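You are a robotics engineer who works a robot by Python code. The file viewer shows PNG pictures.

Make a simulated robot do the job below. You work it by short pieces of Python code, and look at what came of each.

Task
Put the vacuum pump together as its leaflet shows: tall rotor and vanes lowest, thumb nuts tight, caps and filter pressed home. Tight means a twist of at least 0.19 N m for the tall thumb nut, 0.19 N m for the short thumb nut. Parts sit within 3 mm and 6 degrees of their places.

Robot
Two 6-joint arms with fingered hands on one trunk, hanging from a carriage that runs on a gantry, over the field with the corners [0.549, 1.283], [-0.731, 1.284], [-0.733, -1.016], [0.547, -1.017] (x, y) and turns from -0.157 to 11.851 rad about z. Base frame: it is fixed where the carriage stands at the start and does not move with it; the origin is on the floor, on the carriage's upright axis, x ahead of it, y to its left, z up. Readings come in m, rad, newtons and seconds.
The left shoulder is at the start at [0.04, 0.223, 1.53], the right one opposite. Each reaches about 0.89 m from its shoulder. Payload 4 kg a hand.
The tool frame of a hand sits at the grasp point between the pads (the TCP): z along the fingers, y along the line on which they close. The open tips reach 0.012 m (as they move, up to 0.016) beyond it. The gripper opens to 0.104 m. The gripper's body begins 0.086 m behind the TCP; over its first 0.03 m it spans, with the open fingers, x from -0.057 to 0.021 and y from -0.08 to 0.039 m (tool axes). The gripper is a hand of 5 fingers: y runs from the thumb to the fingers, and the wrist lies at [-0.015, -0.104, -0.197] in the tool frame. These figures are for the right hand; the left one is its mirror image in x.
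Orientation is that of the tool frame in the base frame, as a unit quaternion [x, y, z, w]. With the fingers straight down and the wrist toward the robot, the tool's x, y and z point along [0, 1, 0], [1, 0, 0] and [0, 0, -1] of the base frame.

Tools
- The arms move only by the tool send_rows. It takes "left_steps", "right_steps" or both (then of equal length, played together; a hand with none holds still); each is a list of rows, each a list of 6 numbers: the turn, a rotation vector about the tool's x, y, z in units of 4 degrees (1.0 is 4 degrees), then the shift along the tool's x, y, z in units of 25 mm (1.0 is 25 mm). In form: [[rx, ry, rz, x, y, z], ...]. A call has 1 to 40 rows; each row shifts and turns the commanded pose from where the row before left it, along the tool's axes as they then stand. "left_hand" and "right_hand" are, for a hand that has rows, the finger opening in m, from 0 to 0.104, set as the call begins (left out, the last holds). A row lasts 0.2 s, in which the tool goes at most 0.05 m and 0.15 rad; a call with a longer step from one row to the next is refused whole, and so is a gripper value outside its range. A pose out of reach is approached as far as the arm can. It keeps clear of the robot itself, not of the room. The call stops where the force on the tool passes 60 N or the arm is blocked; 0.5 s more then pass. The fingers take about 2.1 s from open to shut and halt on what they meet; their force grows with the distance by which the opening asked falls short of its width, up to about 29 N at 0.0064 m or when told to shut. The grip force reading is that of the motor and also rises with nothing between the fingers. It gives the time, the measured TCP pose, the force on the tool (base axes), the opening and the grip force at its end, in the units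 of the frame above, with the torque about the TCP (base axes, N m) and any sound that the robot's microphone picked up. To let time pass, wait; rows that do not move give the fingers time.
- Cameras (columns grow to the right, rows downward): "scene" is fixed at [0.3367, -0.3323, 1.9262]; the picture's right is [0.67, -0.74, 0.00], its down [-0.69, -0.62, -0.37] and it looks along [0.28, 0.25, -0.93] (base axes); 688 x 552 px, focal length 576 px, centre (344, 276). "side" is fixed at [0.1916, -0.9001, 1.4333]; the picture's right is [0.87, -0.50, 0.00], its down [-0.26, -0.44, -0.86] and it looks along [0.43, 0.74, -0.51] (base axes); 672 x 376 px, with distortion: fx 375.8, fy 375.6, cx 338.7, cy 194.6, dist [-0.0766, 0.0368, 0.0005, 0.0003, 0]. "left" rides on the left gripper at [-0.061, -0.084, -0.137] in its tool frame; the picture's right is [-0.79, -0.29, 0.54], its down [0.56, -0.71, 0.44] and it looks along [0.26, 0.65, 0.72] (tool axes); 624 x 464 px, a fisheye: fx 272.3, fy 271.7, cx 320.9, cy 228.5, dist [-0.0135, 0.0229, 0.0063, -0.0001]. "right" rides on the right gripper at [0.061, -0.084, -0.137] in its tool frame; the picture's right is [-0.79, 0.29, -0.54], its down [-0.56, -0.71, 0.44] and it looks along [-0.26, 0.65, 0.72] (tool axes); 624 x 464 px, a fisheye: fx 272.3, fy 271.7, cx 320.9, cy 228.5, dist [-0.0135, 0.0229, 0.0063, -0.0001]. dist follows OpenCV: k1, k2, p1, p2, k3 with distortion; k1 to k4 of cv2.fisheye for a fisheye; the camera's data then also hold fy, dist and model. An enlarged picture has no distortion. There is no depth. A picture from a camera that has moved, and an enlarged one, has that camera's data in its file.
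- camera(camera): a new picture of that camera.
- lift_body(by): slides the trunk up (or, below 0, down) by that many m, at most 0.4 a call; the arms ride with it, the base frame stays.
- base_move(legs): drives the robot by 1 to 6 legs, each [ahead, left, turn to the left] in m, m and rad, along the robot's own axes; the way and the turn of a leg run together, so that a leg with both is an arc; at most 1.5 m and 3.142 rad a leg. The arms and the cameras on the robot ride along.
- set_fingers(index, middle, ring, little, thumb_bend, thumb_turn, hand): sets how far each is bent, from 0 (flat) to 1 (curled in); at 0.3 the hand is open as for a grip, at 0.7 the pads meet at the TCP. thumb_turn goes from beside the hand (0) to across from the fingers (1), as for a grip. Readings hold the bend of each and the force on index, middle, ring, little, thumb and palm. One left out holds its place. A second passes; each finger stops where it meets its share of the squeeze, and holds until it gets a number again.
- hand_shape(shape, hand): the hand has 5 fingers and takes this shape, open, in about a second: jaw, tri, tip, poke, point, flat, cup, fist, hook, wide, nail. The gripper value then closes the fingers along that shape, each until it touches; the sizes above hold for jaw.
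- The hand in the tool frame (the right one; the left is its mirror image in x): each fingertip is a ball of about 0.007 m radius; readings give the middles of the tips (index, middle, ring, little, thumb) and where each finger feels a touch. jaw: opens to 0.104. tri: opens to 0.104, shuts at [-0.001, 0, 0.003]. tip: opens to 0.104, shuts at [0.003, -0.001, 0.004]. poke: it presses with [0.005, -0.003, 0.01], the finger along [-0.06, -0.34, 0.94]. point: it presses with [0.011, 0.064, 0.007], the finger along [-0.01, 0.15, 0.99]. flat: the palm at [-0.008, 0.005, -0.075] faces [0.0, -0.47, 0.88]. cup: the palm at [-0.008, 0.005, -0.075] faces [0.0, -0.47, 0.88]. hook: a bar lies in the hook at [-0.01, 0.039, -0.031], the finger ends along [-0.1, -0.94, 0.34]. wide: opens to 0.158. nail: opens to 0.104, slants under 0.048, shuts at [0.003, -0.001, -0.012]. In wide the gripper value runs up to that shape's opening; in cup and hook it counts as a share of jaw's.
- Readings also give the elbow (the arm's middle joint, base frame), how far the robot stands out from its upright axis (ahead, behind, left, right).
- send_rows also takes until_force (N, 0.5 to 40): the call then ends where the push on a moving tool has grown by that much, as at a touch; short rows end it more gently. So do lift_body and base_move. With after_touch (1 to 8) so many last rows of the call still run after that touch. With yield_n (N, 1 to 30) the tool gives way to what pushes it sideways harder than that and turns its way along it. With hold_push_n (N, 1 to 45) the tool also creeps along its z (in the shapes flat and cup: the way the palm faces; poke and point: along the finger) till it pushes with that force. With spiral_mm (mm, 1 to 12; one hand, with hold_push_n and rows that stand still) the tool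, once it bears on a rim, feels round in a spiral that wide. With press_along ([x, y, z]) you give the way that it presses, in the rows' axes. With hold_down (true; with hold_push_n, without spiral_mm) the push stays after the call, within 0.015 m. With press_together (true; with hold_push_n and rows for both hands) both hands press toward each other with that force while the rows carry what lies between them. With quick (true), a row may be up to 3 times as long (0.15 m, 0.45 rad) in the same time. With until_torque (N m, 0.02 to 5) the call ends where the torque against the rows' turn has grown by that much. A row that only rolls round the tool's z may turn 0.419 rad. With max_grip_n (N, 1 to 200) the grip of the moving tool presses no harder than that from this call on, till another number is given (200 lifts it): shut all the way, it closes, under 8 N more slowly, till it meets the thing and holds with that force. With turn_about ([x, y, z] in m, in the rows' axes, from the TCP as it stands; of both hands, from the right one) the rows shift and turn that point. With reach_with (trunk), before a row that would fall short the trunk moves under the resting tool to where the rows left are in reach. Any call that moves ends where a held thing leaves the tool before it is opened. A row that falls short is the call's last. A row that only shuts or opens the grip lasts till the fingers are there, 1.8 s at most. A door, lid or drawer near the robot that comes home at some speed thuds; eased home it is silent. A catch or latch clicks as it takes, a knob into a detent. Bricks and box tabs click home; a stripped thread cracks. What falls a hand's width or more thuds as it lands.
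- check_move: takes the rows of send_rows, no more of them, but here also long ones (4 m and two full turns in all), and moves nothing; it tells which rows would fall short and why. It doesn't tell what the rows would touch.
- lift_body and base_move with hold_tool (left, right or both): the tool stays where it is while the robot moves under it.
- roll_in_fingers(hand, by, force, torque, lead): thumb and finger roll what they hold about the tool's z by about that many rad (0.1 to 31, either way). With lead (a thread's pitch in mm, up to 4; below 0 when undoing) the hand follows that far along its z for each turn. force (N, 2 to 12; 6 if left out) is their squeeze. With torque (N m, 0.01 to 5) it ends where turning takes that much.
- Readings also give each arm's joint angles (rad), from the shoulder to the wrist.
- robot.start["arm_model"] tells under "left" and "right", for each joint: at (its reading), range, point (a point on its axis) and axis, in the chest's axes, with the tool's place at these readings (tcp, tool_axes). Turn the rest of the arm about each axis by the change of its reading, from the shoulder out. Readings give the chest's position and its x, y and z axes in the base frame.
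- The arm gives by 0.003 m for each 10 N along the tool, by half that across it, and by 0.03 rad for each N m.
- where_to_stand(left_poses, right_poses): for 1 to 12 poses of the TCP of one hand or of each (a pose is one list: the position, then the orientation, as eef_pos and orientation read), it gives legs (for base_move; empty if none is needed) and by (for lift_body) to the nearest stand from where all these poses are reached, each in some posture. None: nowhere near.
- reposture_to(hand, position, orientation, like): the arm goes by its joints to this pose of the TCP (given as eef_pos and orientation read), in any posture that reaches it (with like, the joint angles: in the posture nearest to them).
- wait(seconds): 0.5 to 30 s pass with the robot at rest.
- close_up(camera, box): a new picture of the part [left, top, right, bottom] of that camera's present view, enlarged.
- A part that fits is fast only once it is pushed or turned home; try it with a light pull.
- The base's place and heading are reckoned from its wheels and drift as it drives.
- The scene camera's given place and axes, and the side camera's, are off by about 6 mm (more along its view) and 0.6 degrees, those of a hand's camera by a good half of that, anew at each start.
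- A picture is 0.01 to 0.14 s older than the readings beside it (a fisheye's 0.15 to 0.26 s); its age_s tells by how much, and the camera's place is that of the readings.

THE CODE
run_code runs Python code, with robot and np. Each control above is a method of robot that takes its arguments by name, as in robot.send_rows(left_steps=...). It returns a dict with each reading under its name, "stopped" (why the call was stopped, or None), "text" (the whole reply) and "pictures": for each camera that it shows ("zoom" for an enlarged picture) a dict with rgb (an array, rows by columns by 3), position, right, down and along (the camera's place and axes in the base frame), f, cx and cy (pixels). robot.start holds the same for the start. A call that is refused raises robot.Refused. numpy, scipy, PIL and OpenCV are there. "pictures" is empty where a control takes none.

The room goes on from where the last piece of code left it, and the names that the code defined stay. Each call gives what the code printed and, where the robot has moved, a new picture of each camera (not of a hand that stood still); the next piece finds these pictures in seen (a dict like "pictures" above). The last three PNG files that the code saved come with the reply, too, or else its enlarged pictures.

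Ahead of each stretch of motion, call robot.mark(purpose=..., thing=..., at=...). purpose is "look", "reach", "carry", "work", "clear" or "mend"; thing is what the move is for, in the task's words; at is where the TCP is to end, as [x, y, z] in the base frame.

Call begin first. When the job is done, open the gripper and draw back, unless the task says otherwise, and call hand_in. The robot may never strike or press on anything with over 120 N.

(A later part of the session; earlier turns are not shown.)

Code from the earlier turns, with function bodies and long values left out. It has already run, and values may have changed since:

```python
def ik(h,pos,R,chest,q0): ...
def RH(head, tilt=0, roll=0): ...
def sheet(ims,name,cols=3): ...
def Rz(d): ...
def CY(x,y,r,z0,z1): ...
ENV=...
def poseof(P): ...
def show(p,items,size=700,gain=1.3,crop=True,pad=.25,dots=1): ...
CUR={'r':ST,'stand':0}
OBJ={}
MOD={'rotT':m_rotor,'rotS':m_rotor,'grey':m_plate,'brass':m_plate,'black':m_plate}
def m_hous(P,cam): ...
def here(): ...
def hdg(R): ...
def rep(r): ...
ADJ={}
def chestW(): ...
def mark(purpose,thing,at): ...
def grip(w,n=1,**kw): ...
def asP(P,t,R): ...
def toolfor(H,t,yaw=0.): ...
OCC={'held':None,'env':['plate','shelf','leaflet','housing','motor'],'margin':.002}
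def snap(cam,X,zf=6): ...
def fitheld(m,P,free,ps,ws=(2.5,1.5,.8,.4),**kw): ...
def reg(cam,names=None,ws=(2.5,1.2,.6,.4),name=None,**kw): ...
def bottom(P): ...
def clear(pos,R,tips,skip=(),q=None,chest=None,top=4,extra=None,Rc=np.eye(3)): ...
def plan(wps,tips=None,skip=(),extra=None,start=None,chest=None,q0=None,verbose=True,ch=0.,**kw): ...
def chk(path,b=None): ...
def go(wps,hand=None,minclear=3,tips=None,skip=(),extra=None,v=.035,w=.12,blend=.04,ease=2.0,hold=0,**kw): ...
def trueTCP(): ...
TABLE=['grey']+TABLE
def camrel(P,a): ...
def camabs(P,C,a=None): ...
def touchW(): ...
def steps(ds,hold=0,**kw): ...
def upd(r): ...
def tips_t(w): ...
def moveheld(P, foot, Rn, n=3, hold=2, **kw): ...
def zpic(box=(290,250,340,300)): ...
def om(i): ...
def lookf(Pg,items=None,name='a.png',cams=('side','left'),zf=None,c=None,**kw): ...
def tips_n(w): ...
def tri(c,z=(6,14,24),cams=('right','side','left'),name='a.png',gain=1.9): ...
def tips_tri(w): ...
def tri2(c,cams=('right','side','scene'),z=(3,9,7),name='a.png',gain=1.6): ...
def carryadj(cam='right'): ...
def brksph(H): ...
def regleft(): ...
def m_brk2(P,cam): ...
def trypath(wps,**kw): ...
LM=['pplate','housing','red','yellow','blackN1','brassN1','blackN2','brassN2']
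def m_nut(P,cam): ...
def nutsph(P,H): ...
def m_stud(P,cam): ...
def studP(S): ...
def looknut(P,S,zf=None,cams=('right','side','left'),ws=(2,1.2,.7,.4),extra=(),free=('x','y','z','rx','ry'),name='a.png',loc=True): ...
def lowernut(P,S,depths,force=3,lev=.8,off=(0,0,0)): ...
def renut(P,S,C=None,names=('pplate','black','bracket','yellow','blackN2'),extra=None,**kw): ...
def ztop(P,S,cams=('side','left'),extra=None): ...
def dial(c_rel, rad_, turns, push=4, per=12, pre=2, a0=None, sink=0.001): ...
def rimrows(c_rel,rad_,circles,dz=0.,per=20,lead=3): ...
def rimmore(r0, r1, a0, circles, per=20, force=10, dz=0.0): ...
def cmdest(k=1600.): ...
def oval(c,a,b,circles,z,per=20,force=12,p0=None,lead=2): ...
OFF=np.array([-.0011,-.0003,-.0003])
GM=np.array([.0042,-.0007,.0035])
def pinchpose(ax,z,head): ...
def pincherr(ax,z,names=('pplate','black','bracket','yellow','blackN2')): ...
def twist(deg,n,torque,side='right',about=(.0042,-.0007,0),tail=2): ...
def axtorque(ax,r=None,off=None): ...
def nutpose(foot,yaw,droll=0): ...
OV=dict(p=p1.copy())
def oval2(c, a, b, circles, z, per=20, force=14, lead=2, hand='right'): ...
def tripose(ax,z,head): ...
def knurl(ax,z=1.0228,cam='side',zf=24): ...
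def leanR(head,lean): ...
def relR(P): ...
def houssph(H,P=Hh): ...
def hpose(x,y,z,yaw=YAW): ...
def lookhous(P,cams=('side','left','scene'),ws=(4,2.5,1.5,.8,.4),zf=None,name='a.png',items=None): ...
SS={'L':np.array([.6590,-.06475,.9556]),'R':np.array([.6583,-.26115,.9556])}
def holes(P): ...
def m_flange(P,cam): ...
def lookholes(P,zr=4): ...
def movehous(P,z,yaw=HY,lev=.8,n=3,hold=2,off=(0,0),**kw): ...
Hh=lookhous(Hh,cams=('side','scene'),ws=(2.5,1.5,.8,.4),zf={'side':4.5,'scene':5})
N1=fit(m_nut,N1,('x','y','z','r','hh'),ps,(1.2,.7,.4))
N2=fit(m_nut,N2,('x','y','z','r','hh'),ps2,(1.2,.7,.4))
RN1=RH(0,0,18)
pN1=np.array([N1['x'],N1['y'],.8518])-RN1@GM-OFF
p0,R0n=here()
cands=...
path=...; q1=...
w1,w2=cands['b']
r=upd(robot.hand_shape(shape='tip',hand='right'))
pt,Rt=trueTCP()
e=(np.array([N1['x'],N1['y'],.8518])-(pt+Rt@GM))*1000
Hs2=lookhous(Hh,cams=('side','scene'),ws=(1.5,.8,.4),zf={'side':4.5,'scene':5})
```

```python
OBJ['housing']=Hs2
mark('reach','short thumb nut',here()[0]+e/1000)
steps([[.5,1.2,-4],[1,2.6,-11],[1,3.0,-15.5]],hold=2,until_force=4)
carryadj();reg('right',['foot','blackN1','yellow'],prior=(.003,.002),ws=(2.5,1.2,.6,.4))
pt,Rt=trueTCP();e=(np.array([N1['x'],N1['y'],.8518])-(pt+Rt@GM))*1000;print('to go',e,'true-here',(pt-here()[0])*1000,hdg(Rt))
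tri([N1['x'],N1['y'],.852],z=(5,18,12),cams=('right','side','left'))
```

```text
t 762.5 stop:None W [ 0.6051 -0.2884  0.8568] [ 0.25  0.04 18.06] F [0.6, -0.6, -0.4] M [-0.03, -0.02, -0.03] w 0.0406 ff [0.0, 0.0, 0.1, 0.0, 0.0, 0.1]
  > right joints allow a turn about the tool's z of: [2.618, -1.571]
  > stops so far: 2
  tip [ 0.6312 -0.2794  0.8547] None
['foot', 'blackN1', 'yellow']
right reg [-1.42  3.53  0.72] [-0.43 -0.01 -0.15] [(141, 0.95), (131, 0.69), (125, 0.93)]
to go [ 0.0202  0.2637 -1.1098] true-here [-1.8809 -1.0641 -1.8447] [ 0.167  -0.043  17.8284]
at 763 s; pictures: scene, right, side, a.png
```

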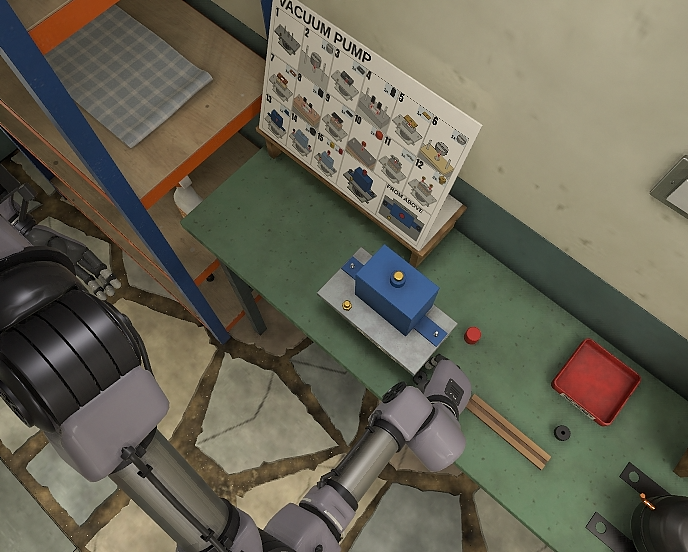

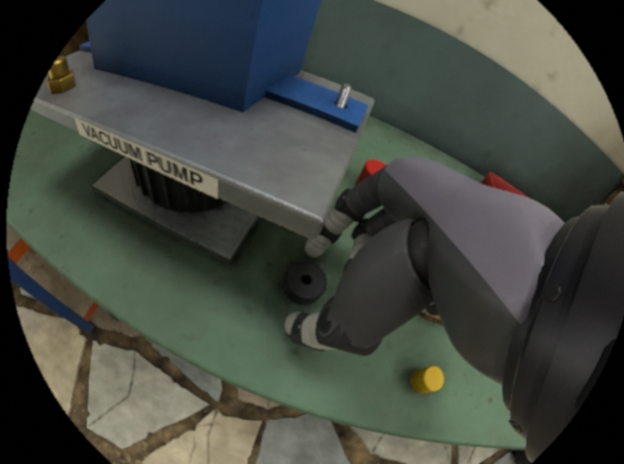

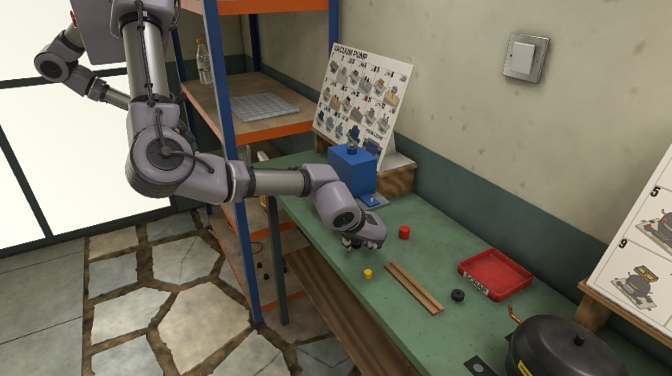

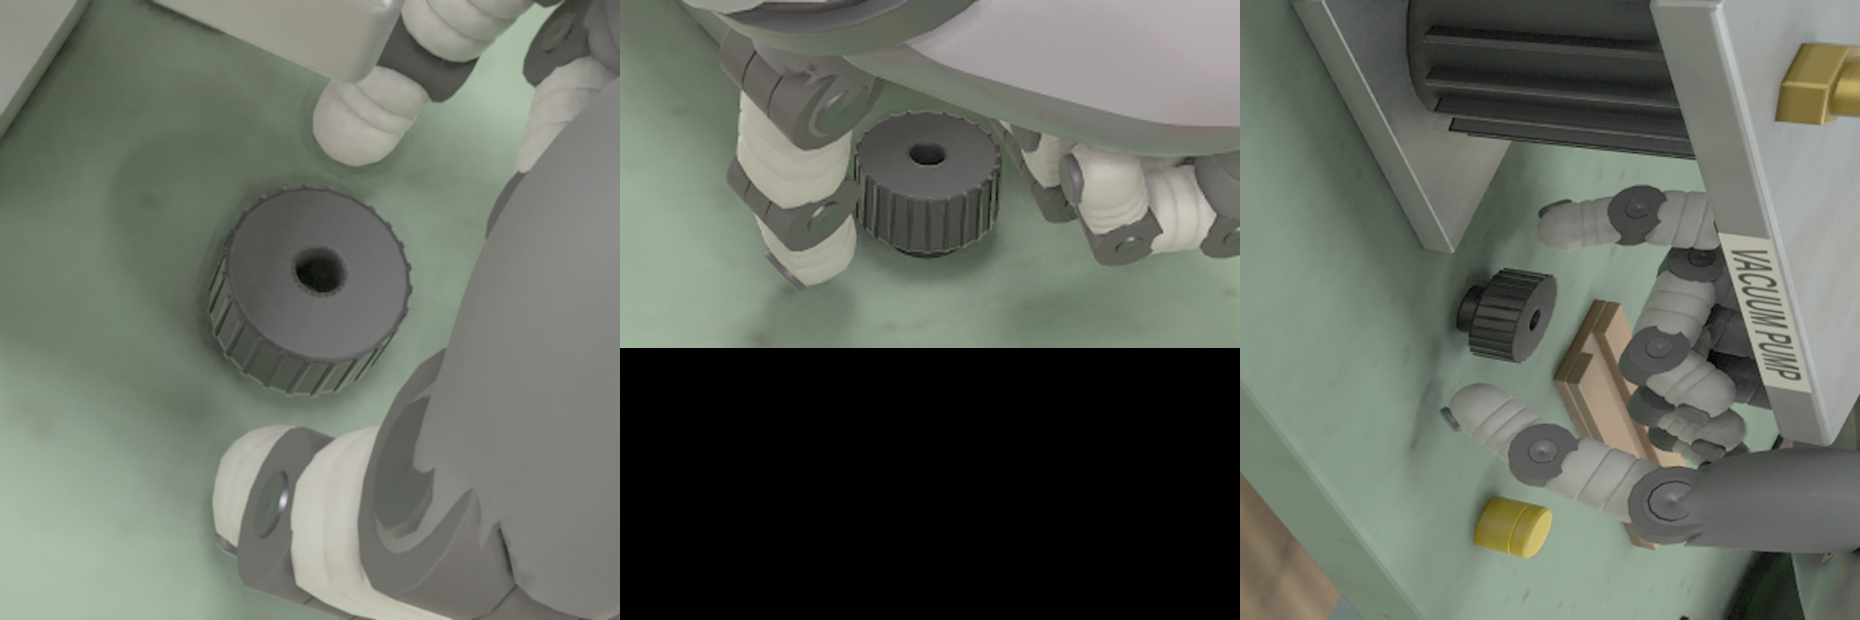

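```python
steps([[0,.2,-1.3]],hold=1,right_hand=0.,max_grip_n=7.5)
for i in range(3):
    ff=CUR['r']['right_finger forces']
    if ff[0]>4 and ff[4]>4: break
    grip(0,1)
print(CUR['r']['right_fingertips'],touchW())
ENV.pop('blackN1');TABLE.remove('blackN1');LM.remove('blackN1')
mark('carry','short thumb nut',SS['R']+[0,0,.02])
steps([[0,-.5,2],[0,-2.5,7]],hold=2)
carryadj();OCC['held']=np.array([[N1['x'],N1['y']-.0025,.857,.017]]);reg('right',['foot','yellow'],prior=(.003,.002),ws=(2.5,1.2,.6,.4));regleft()
Nn=dict(N1,y=N1['y']-.0025,z=N1['z']+.007,rx=0,ry=0)
ps=[snap(k,poseof(Nn)[0]-[0,0,.008],z) for k,z in(('right',5),('side',16),('left',16))]
Nn=fitheld(m_nut,Nn,('x','y','z','rx','ry'),ps,(2.5,1.5,.8,.4));sheet([show(p,[(m_nut,Nn)],620,pad=.6,dots=.5,gain=1.9) for p in ps],'a.png')
```

```text
t 763.4 stop:None W [ 0.6051 -0.2889  0.8557] [ 0.24  0.12 17.98] F [-0.9, -1.2, 0.0] M [0.01, -0.01, -0.01] w 0.0246 ff [0.9, 0.0, 0.1, 0.0, 0.8, 0.0]
  > right joints allow a turn about the tool's z of: [2.618, -1.571]
  > stops so far: 2
  tip [ 0.6207 -0.281   0.854 ] [array([ 0.6148, -0.2797,  0.8545]), None, None, None, array([ 0.5904, -0.2857,  0.8522])]
t 764.1 stop:None W [ 0.605  -0.2889  0.8556] [ 0.24  0.12 17.98] F [0.3, 0.0, 0.3] M [-0.01, 0.0, 0.01] w 0.022 ff [3.7, 0.0, 0.0, 0.1, 3.9, 0.0]
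  > right joints allow a turn about the tool's z of: [2.618, -1.571]
  > stops so far: 2
  tips [[0.0069, 0.0155, 0.0042], [-0.0098, -0.0029, -0.0517], [-0.0259, -0.0068, -0.0598], [-0.0421, -0.0095, -0.0661], [0.0, -0.02, 0.0034]] grip 4.9 bend [0.64, 0.96, 0.98, 0.99, 0.61, 1.0]
t 764.8 stop:None W [ 0.6051 -0.2889  0.8558] [ 0.24  0.12 17.98] F [0.4, 0.1, 0.9] M [0.01, -0.06, -0.02] w 0.0205 ff [5.0, 0.1, 0.1, 0.0, 4.9, 0.1]
  > right joints allow a turn about the tool's z of: [2.618, -1.571]
  > stops so far: 2
  tips [[0.0069, 0.0155, 0.0042], [-0.0102, -0.002, -0.0572], [-0.027, -0.006, -0.0638], [-0.0439, -0.0076, -0.0697], [-0.0015, -0.0199, 0.0032]] grip 6.2 bend [0.64, 1.0, 1.0, 1.0, 0.61, 1.0]
[[0.0069, 0.0155, 0.0042], [-0.0102, -0.002, -0.0572], [-0.027, -0.006, -0.0638], [-0.0439, -0.0076, -0.0697], [-0.0015, -0.0199, 0.0032]] [array([ 0.6146, -0.2807,  0.8547]), None, None, None, array([ 0.5909, -0.2861,  0.8528])]
t 765.7 stop:None W [ 0.6048 -0.2888  0.862 ] [ 0.24  0.12 17.98] F [0.5, 0.2, 0.9] M [-0.02, -0.01, -0.02] w 0.02 ff [6.1, 0.0, 0.0, 0.0, 6.1, 0.1]
  > right joints allow a turn about the tool's z of: [2.618, -1.745]
  > stops so far: 2
  tip [ 0.6203 -0.2809  0.8602] [array([ 0.6142, -0.2805,  0.8607]), None, None, None, array([ 0.5892, -0.2857,  0.8591])]
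['foot', 'yellow']
right reg [-0.5  -4.35  2.24] [0.57 0.01 0.16] [(153, 0.94), (125, 0.91)]
left reg [ 0.15 -5.85  0.55] [ 0.03 -0.   -0.  ] [(0, 0), (217, 0.81), (154, 1.0), (0, 0)]
{'x': 601.32, 'y': -286.28, 'z': 862.69, 'rx': 0.44, 'ry': -1.16} [('right', 74, 0.59), ('side', 80, 0.5), ('left', 135, 0.67)]
at 766 s; pictures: scene, right, side, a.png
```

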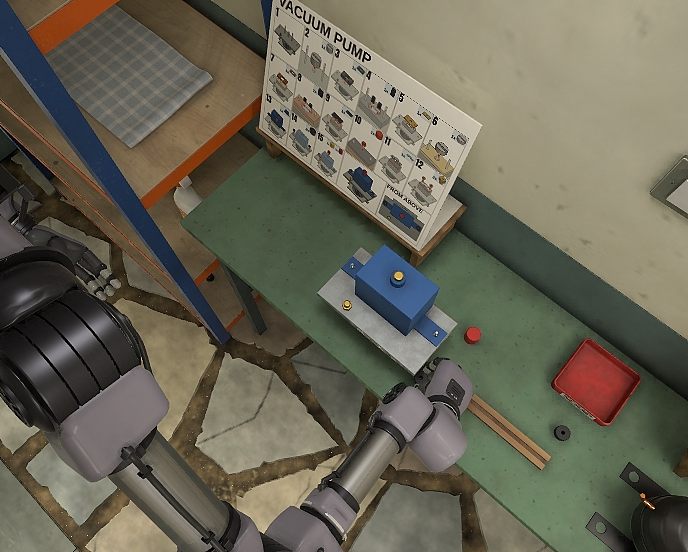

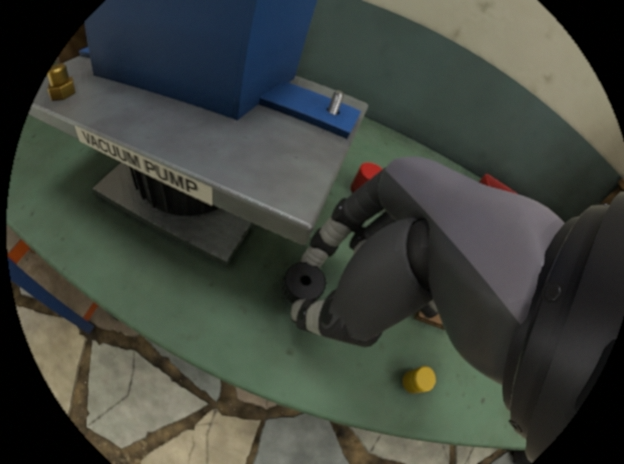

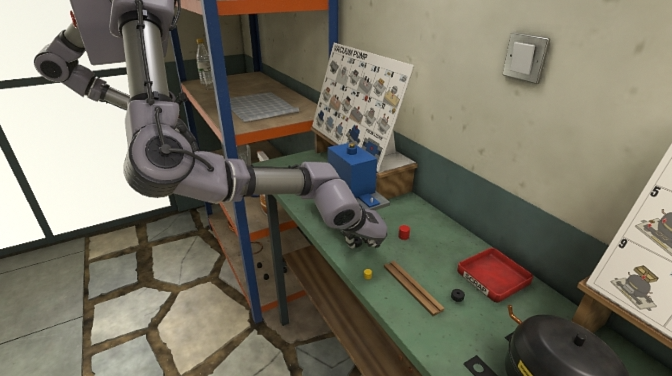

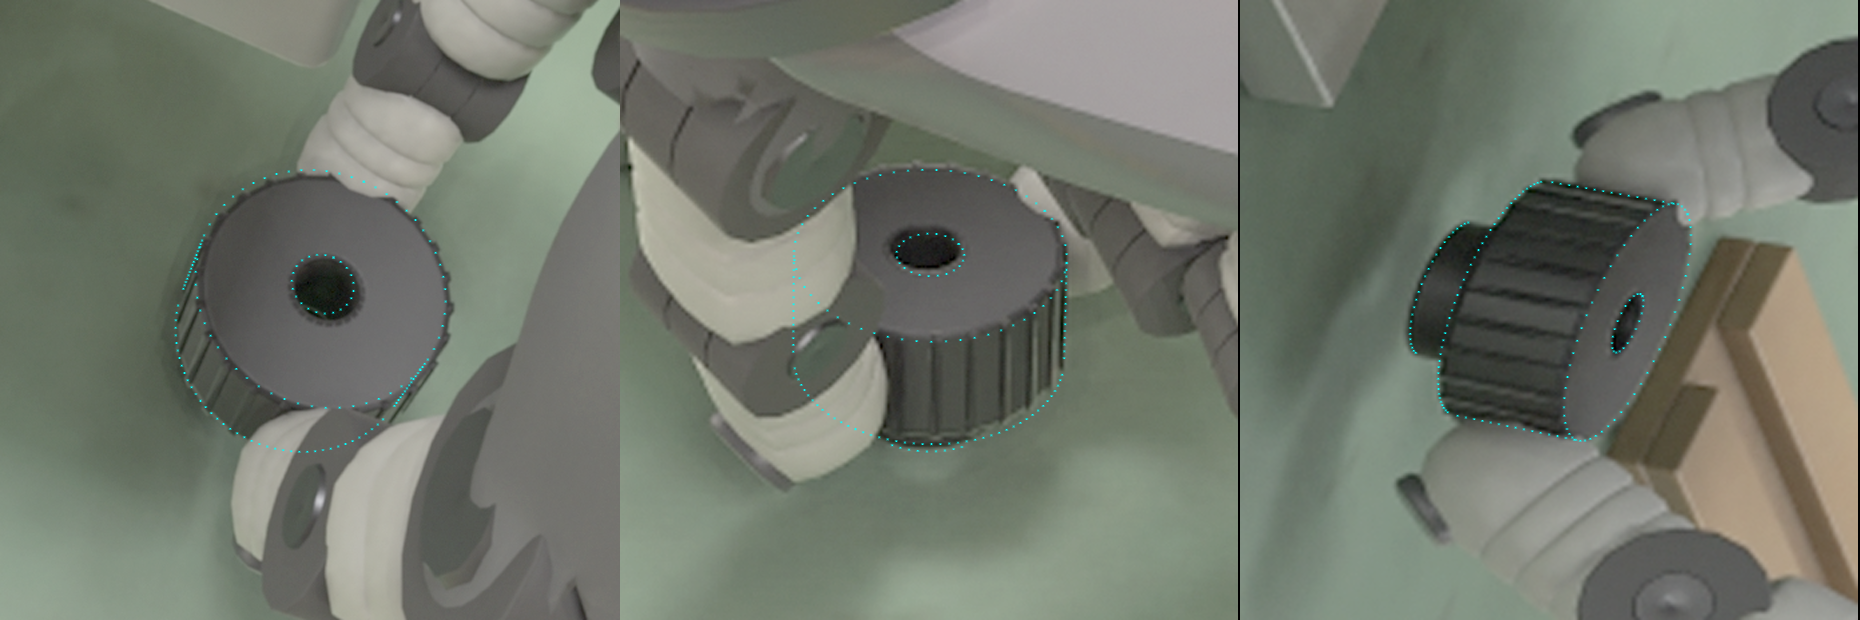

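```python
HN=relR(Nn);exn=nutsph(Nn,HN);Cn=camrel(Nn,ADJ['right'])
def npose(x,y,zf,dh=0,H=None): return toolfor(H or HN,[x,y,zf+Nn['h']],np.degrees(Nn['yaw'])+dh)
S=SS['R']
wps=[npose(.604,-.312,.868),npose(.625,-.312,.955,-3),npose(.652,-.275,.970,-5),npose(S[0],S[1],S[2]+.0065,-5)]
path=plan(wps,extra=exn,blend=.02);print(chk(path))
mark('carry','short thumb nut',wps[-1][0]-[0,0,.015])
go(wps,extra=exn,blend=.02,hold=2)
p,R=here();Nn=asP(Nn,p+R@HN[0],R@HN[1])
X=exn.copy();X[:,:3]=X[:,:3]@R.T+p;X[:,3]+=.002;OCC['held']=X
MOD['housing']=m_hous;ADJ.pop('right',None)
reg('right',['pplate','housing','yellow','red'],prior=(.006,.005),ws=(4,2.5,1.2,.6,.4),name='b.png')
Nc=camabs(Nn,Cn);print('by camera',np.round((bottom(Nc)-S)*1000,2),np.degrees([Nc['rx'],Nc['ry']]),'by reading',np.round((bottom(Nn)-S)*1000,2))
FLR=dict(OBJ['housing'],s=-1);FLL=dict(OBJ['housing'],s=1)
Nn=looknut(Nc,S,cams=('right','side'),extra=[(m_flange,FLR)],zf={'right':4,'side':12})
```

```text
8 rows ikerr 0.0000 margins [0.68 1.19 0.59 1.68 1.18 2.53] |j6|>0.55 qend [-0.29  0.88  1.92  0.87 -0.83  0.45] 
   [(6.5, 'sR', 'held', 0.96), (12.1, 'table', 'held', 0.0), (13.8, 'plate', 'i', 0.0), (19.6, 'flange', 'held', 0.96), (25.1, 'housing', 'held', 0.96), (37.7, 'tabs', 'i', 0.0)]
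every row is in reach
8 rows ikerr 0.0000 margins [0.68 1.19 0.59 1.68 1.18 2.53] |j6|>0.55 qend [-0.29  0.88  1.92  0.87 -0.83  0.45] 
   [(6.5, 'sR', 'held', 0.96), (12.1, 'table', 'held', 0.0), (13.8, 'plate', 'i', 0.0), (19.6, 'flange', 'held', 0.96), (25.1, 'housing', 'held', 0.96), (37.7, 'tabs', 'i', 0.0)]
t 767.8 stop:None W [ 0.6629 -0.2669  0.9798] [-5.08 -1.04 17.63] F [-0.1, -0.1, 0.8] M [-0.01, 0.01, 0.01] w 0.019 ff [6.4, 0.1, 0.0, 0.1, 6.5, 0.0]
  > right joints allow a turn about the tool's z of: [1.571, -1.92]
  > stops so far: 2
  miss mm [ 1.37 -2.92  0.64] deg [ 0.08 -0.02 -0.31]
['pplate', 'housing', 'yellow']
right reg [-0.92 -2.21  0.74] [-0.07 -0.12 -0.02] [(86, 0.7), (353, 0.9), (125, 0.95)]
by camera [ 1.1  -1.93  8.55] [-0.3474 -0.193 ] by reading [ 1.39 -2.88  7.14]
right local shift mm [ 0.01 -0.29] 45 1.0
side local shift mm [-0.02 -0.12] 170 0.93
{'x': 659.91, 'y': -262.06, 'z': 981.68, 'rx': 0.52, 'ry': -0.7} [('right', 89, 0.56), ('side', 116, 0.48)]
foot-stud mm [ 1.83 -0.75  8.28]
at 768 s; pictures: scene, right, side, b.png, a.png
```

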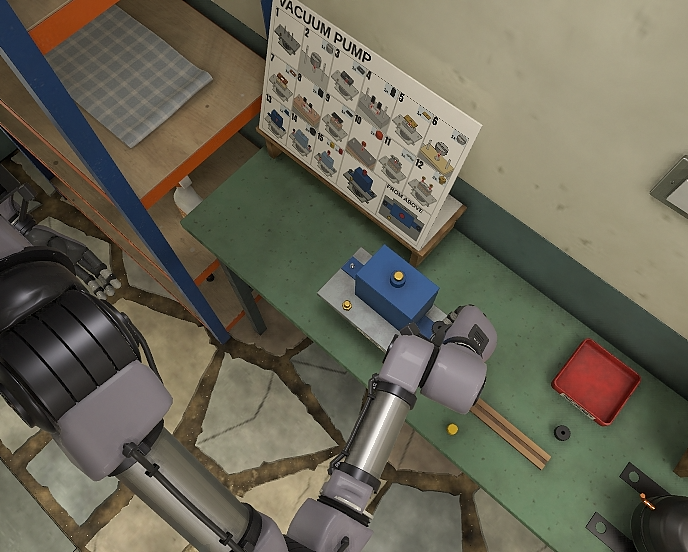

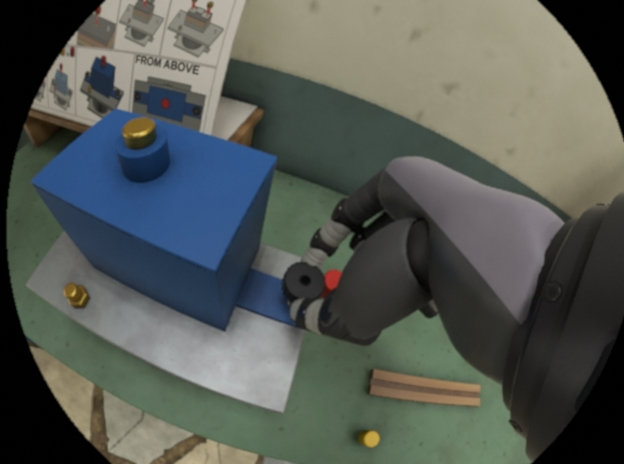

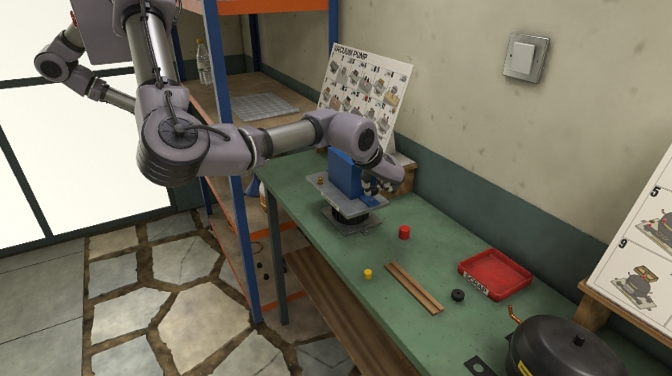

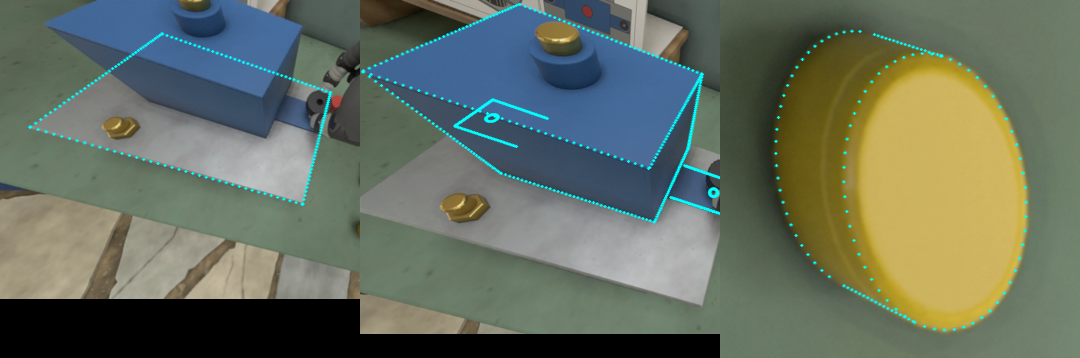

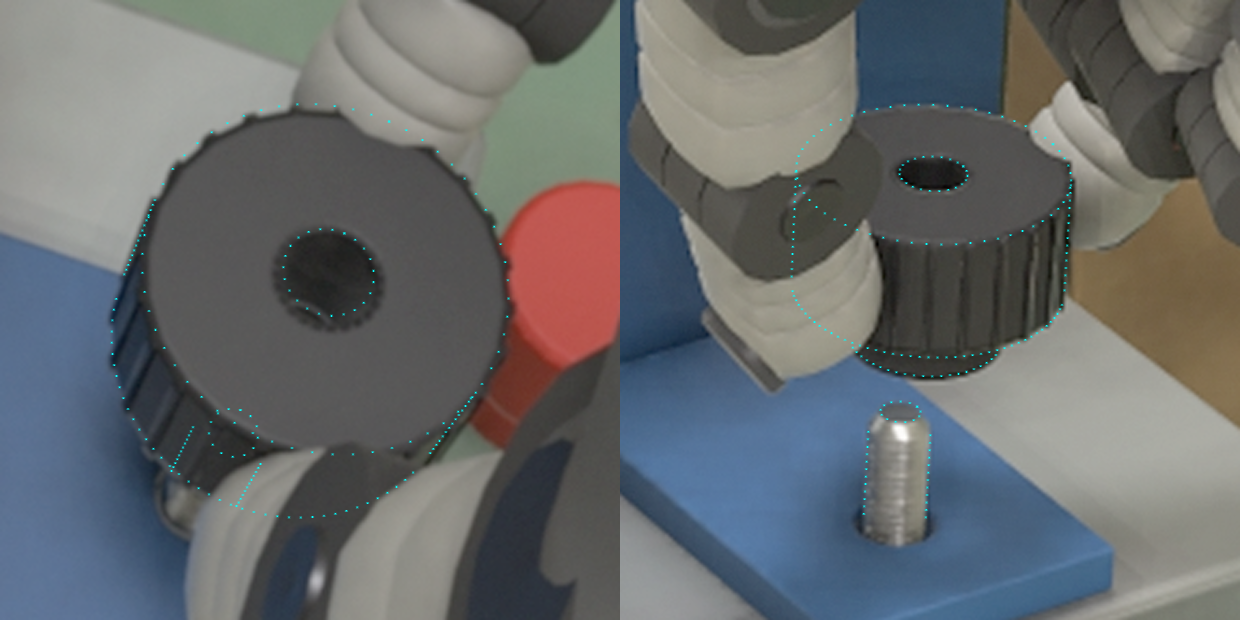

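```python
Nn=dict(Nn,x=Nn['x']-.0003,y=Nn['y']-.0004,rx=np.radians(.2),ry=np.radians(-.5));Cn=camrel(Nn,ADJ['right']);HN=relR(Nn)
moveheld(Nn,S+[0,0,.002],Rz(np.degrees(Nn['yaw'])),until_force=3)
def remeasure(P,S,C,H,fl,cams=('right','side'),names=('pplate','housing','yellow'),zf=None):
    p,R=here();Pr=asP(P,p+R@H[0],R@H[1]);X=nutsph(P,H);X[:,:3]=X[:,:3]@R.T+p;X[:,3]+=.002;OCC['held']=X
    carryadj();reg('right',list(names),prior=(.004,.003),ws=(2.5,1.2,.6,.4))
    if 'left' in cams: regleft()
    Pc=camabs(P,C);print('by camera',np.round((bottom(Pc)-S)*1000,2),np.round(np.degrees([Pc['rx'],Pc['ry']]),2),'by reading',np.round((bottom(Pr)-S)*1000,2))
    return Pc,looknut(Pc,S,cams=cams,extra=[(m_flange,fl)],zf={'right':4,'side':12,**(zf or {})})
Nc,Nn=remeasure(Nn,S,Cn,HN,FLR)
```

```text
t 769.0 stop:None W [ 0.6613 -0.2668  0.9738] [-5.11 -1.35 17.28] F [-0.2, 0.3, -0.8] M [-0.03, 0.0, 0.01] w 0.019 ff [6.4, 0.0, 0.1, 0.0, 6.5, 0.1]
  > right joints allow a turn about the tool's z of: [1.571, -1.92]
  > stops so far: 2
['pplate', 'housing', 'yellow']
right reg [ 0.41 -1.23  1.03] [ 0.12 -0.03  0.01] [(88, 0.7), (339, 0.9), (126, 0.97)]
by camera [0.98 0.21 1.37] [ 0.01 -0.18] by reading [-0.23 -1.24  2.28]
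right local shift mm [-0.17  0.27] 39 1.0
side local shift mm [-0.03 -0.09] 149 0.93
{'x': 659.48, 'y': -261.09, 'z': 974.97, 'rx': -0.15, 'ry': -0.79} [('right', 91, 0.62), ('side', 116, 0.54)]
foot-stud mm [1.42 0.02 1.57]
at 769 s; pictures: scene, right, side, a.png
```

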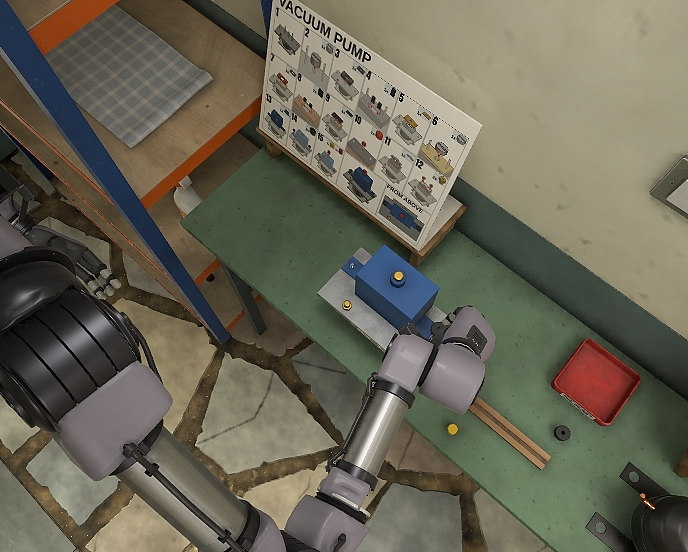

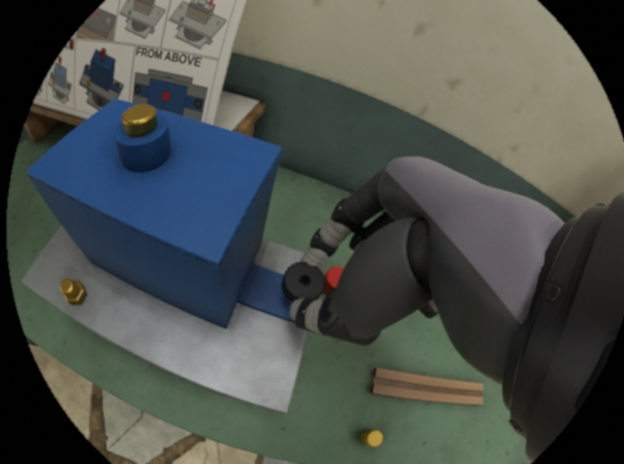

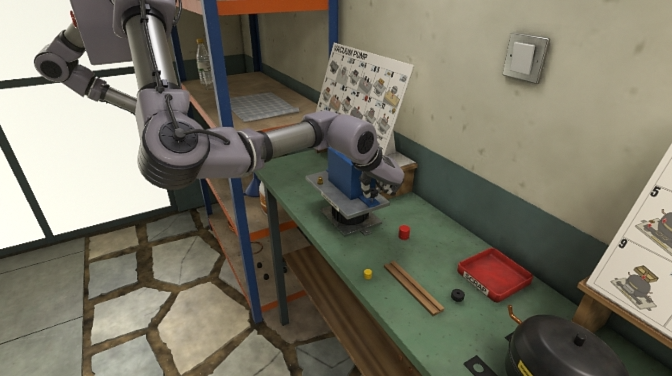

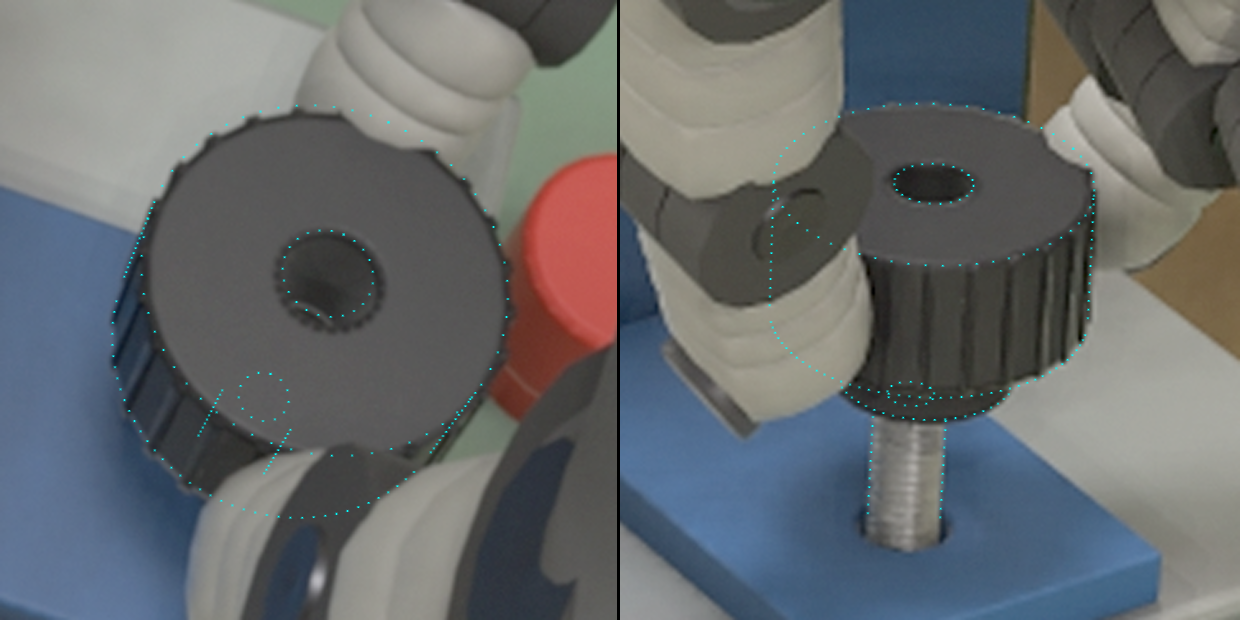

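```python
Nn=dict(Nn,x=Nn['x']-.0002,y=Nn['y']-.0001,rx=0.,ry=np.radians(-.5));Cn=camrel(Nn,ADJ['right']);HN=relR(Nn)
lowernut(Nn,S,[1,3,5,7,9,10.5,12],force=3)
Nc,Nn=remeasure(Nn,S,Cn,HN,FLR)
```

```text
t 771.4 stop:stopped in row 9 (right hand): the force on the tool changed by as much as was asked; the commanded pose now lies on the row's line, as far along as the tool got W [ 0.6612 -0.2662  0.9652] [-5.1  -2.01 17.26] F [0.1, 0.6, 0.7] M [0.0, 0.01, 0.0] w 0.0188 ff [6.3, 0.0, 0.0, 0.0, 6.9, 0.0]
  > right joints allow a turn about the tool's z of: [1.745, -1.92]
  > stops so far: 2
  > stopped in row 9 (right hand): the force on the tool changed by as much as was asked; the commanded pose now lies on the row's line, as far along as the tool got
foot below tip mm (by reading) [-0.92 -0.56  7.02]
['pplate', 'housing', 'yellow']
right reg [-0.5  -0.85  0.93] [-0.07 -0.04  0.03] [(89, 0.66), (299, 0.91), (126, 0.95)]
by camera [ 0.58 -0.4  -8.13] [-0.03  0.11] by reading [ 0.84  0.58 -7.01]
right local shift mm [-0.23  0.19] 33 0.67
side local shift mm [-0.03 -0.11] 112 0.96
{'x': 658.43, 'y': -261.17, 'z': 965.42, 'rx': 1.04, 'ry': -0.45} [('right', 88, 0.53), ('side', 117, 0.57)]
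foot-stud mm [ 0.27  0.3  -7.98]
at 771 s; pictures: scene, right, side, a.png
```

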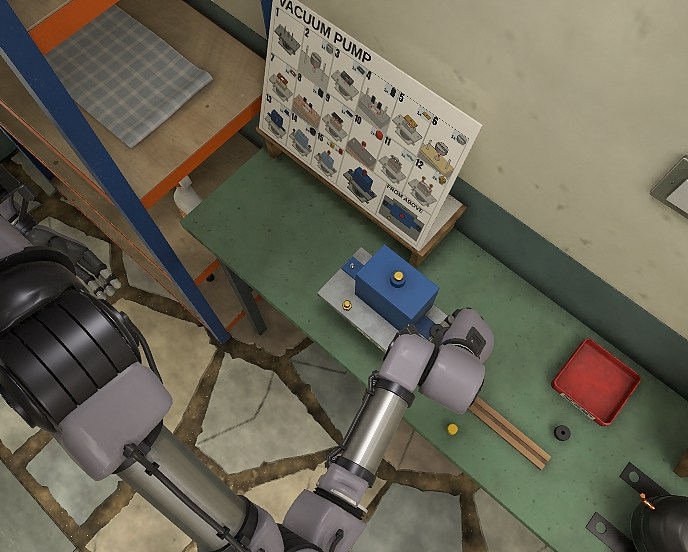

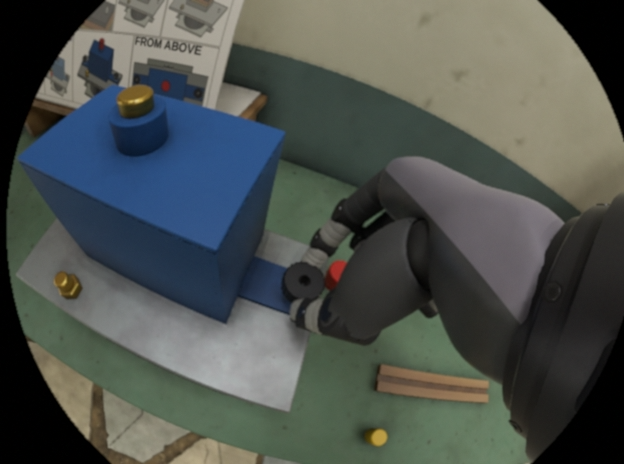

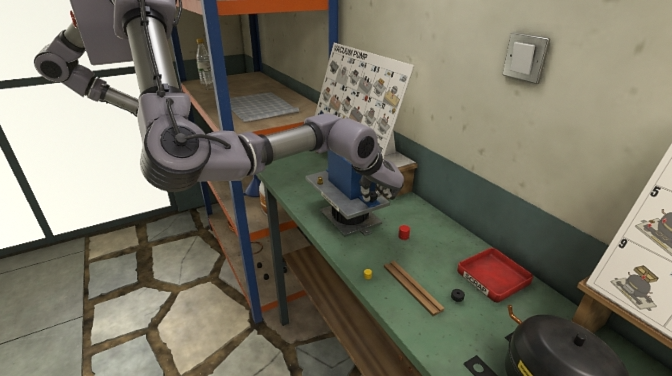

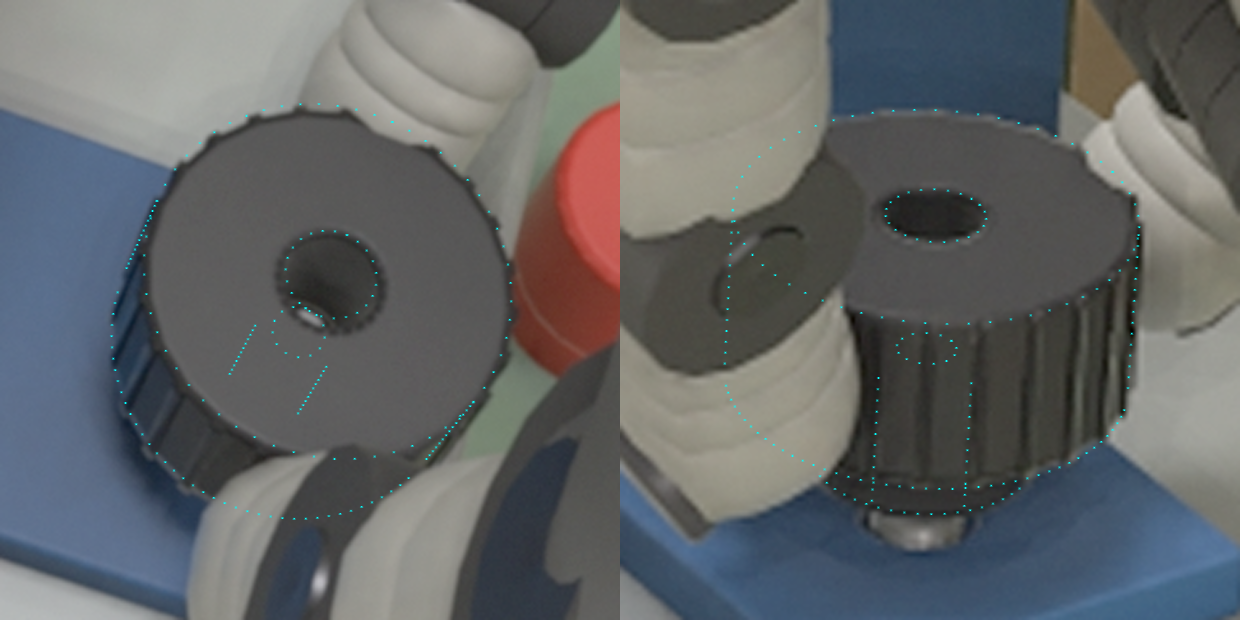

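```python
pt,Rt=trueTCP();offn=pt-here()[0];print('true-reading',offn*1000,hdg(Rt),hdg(here()[1]))
Rold=RH(-3,8,0);told=np.array([.008,.0284,.0046]);bias=(np.array([-.0324,-.006,0])+OFF+Rold@told);print('bias',bias*1000,'ball below top',(Rold@told)[2]*1000-3.3)
def tipsTip(w):
    T=tips_t(w);T[0]=[.0069+(w-.02)*.051,.0155+(w-.02)*.515,.0046];T[4]=[-.0005,-.0195-(w-.02)*.48,.0032];return T
print(tipsTip(.0405),tipsTip(.055))
ENV['nutR']=CY(*S[:2],.0128,.948,.9654)
q0=np.array(CUR['r']['right_joint angles']);ch=chestW()[0]
RC=RH(-4,3,6);T=tipsTip(.055)
for zt in(.9654,.9605):
  for a in range(0,360,45):
    ball=np.r_[S[:2]+bias[:2]+[.0165*np.cos(np.radians(a)),.0165*np.sin(np.radians(a))],zt-.0038];p=ball-RC@T[0]
    q,e=ik('right',p,RC,ch,q0);print(zt,a,'e%.3f'%e,np.round(q[5],2),clear(p,RC,T,('nutR','sR'),q,ch,3))
```

```text
true-reading [-1.2473 -1.8993 -1.6184] [-5.0713 -1.8179 17.2587] [-5.0984 -2.0069 17.2609]
bias [-4.3569  0.1837 -0.9027] ball below top -3.902717048945365
[[ 0.0079  0.0261  0.0046]
 [-0.0098 -0.0039 -0.0421]
 [-0.026  -0.0078 -0.0505]
 [-0.0428 -0.0112 -0.057 ]
 [-0.0005 -0.0293  0.0032]] [[ 0.0087  0.0335  0.0046]
 [-0.0098 -0.0039 -0.0421]
 [-0.026  -0.0078 -0.0505]
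 [-0.0428 -0.0112 -0.057 ]
 [-0.0005 -0.0363  0.0032]]
0.9654 0 e0.000 -0.81 [(12.1, 'flange', 'i'), (13.1, 'plate', 't'), (30.7, 'housing', 'i')]
0.9654 45 e0.000 -0.84 [(12.1, 'flange', 'i'), (13.1, 'plate', 't'), (19.0, 'housing', 'i')]
0.9654 90 e0.000 -0.82 [(12.1, 'flange', 'i'), (13.1, 'plate', 't'), (14.2, 'housing', 'i')]
0.9654 135 e0.000 -0.76 [(12.1, 'flange', 'i'), (14.2, 'plate', 't'), (19.0, 'housing', 'i')]
0.9654 180 e0.000 -0.69 [(12.8, 'flange', 'i'), (16.3, 'plate', 't'), (30.7, 'housing', 'i')]
0.9654 225 e0.000 -0.66 [(12.1, 'flange', 'i'), (14.2, 'plate', 't'), (42.4, 'housing', 'i')]
0.9654 270 e0.000 -0.69 [(12.3, 'flange', 'i'), (13.5, 'plate', 't'), (47.2, 'housing', 'i')]
0.9654 315 e0.000 -0.75 [(12.1, 'flange', 'i'), (13.1, 'plate', 't'), (42.4, 'housing', 'i')]
0.9605 0 e0.000 -0.81 [(7.2, 'flange', 'i'), (8.2, 'plate', 't'), (30.7, 'housing', 'i')]
0.9605 45 e0.000 -0.83 [(7.2, 'flange', 'i'), (8.2, 'plate', 't'), (19.0, 'housing', 'i')]
0.9605 90 e0.000 -0.81 [(7.2, 'flange', 'i'), (8.2, 'plate', 't'), (14.2, 'housing', 'i')]
0.9605 135 e0.000 -0.76 [(7.2, 'flange', 'i'), (9.7, 'plate', 't'), (19.0, 'housing', 'i')]
0.9605 180 e0.000 -0.69 [(8.1, 'flange', 'i'), (11.4, 'plate', 'i'), (30.7, 'housing', 'i')]
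0.9605 225 e0.000 -0.66 [(7.2, 'flange', 'i'), (9.7, 'plate', 't'), (42.4, 'housing', 'i')]
0.9605 270 e0.000 -0.69 [(7.4, 'flange', 'i'), (8.8, 'plate', 't'), (47.2, 'housing', 'i')]
0.9605 315 e0.000 -0.75 [(7.2, 'flange', 'i'), (8.2, 'plate', 't'), (42.4, 'housing', 'i')]
at 771 s; pictures: none, as the robot has not moved
```

```python
AXS=np.array([.6584,-.2612]);offc=np.array([-.0012,-.001,-.001])
def circpose(ax,zt,R,tip,b,off,below=.0038): return np.r_[ax+b[:2],zt-below]-R@tip-off
cc=circpose(AXS,.9652,RC,T[0],bias,offc);print(cc)
mark('work','short thumb nut',cc)
grip(.055,1,max_grip_n=200)
go([(cc+[.028,0,0],RC)],tips=T,skip=('sR','nutR'),minclear=3,v=.02)
pS=here()[0].copy();OV['p']=cc+[.028,0,0]
k0=knurl(AXS,.96)
r=oval2(cc[:2],.0148,.0139,2,cc[2]-.0012,force=14,lead=3)
OCC['held']=None
Nz=ztop(dict(Nn,x=AXS[0],y=AXS[1],z=.964,rx=0,ry=0),S,cams=('side',),extra=[(m_flange,FLR)])
sheet([k0['rgb'],knurl(AXS,.96)['rgb'],show(ztop.ps[0],[(m_nut,Nz)],376,dots=.5)],'a.png')
```

```text
[ 0.621  -0.2668  0.9643]
t 773.1 stop:None W [ 0.6612 -0.2661  0.9648] [-5.1  -2.01 17.26] F [-0.2, 0.1, 0.4] M [-0.01, -0.02, -0.01] w 0.056 ff [0.0, 0.1, 0.0, 0.1, 0.1, 0.0]
  > right joints allow a turn about the tool's z of: [1.745, -1.92]
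  > stops so far: 2
  tips [[0.0089, 0.0343, 0.0043], [-0.0103, -0.0042, -0.0483], [-0.0269, -0.0075, -0.0545], [-0.0415, -0.0094, -0.0623], [0.0005, -0.036, 0.0033]] grip 0.1 bend [0.49, 0.93, 0.95, 0.96, 0.48, 1.0]
4 rows ikerr 0.0000 margins [0.81 1.16 0.54 2.05 1.15 2.55] |j6|>0.85 qend [-0.34  0.76  1.97  0.52 -0.85  0.45] 
   [(13.9, 'plate', 't', 0.83), (14.7, 'flange', 'i', 0.83), (29.3, 'housing', 'i', 0.0), (56.0, 'motor', 'i', 0.83), (77.9, 'neck', 'i', 0.83), (101.3, 'red', 'i', 0.0)]
t 774.3 stop:None W [ 0.6495 -0.2654  0.9639] [-3.81  3.21  6.11] F [-0.2, -0.1, 0.3] M [-0.01, -0.01, -0.02] w 0.0566 ff [0.0, 0.1, 0.0, 0.1, 0.1, 0.0]
  > right joints allow a turn about the tool's z of: [1.92, -2.094]
  > stops so far: 2
  miss mm [ 0.51  1.37 -0.41] deg [ 0.1  -0.21  0.19]
t 783.1 stop:None W [ 0.6366 -0.2667  0.9623] [-3.81  3.12  6.19] F [4.8, 2.0, -1.5] M [0.01, 0.05, -0.01] w 0.0624 ff [4.4, 0.0, 0.1, 0.0, 0.1, 0.1]
  > right joints allow a turn about the tool's z of: [1.92, -2.094]
  > stops so far: 2
vs last row [ 0.8096  0.0713 -0.8074] rel centre [15.6096  0.0713] [array([ 0.6711, -0.2609,  0.9618]), None, None, None, None]
top z mm [963.45]
at 784 s; pictures: scene, right, side
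```

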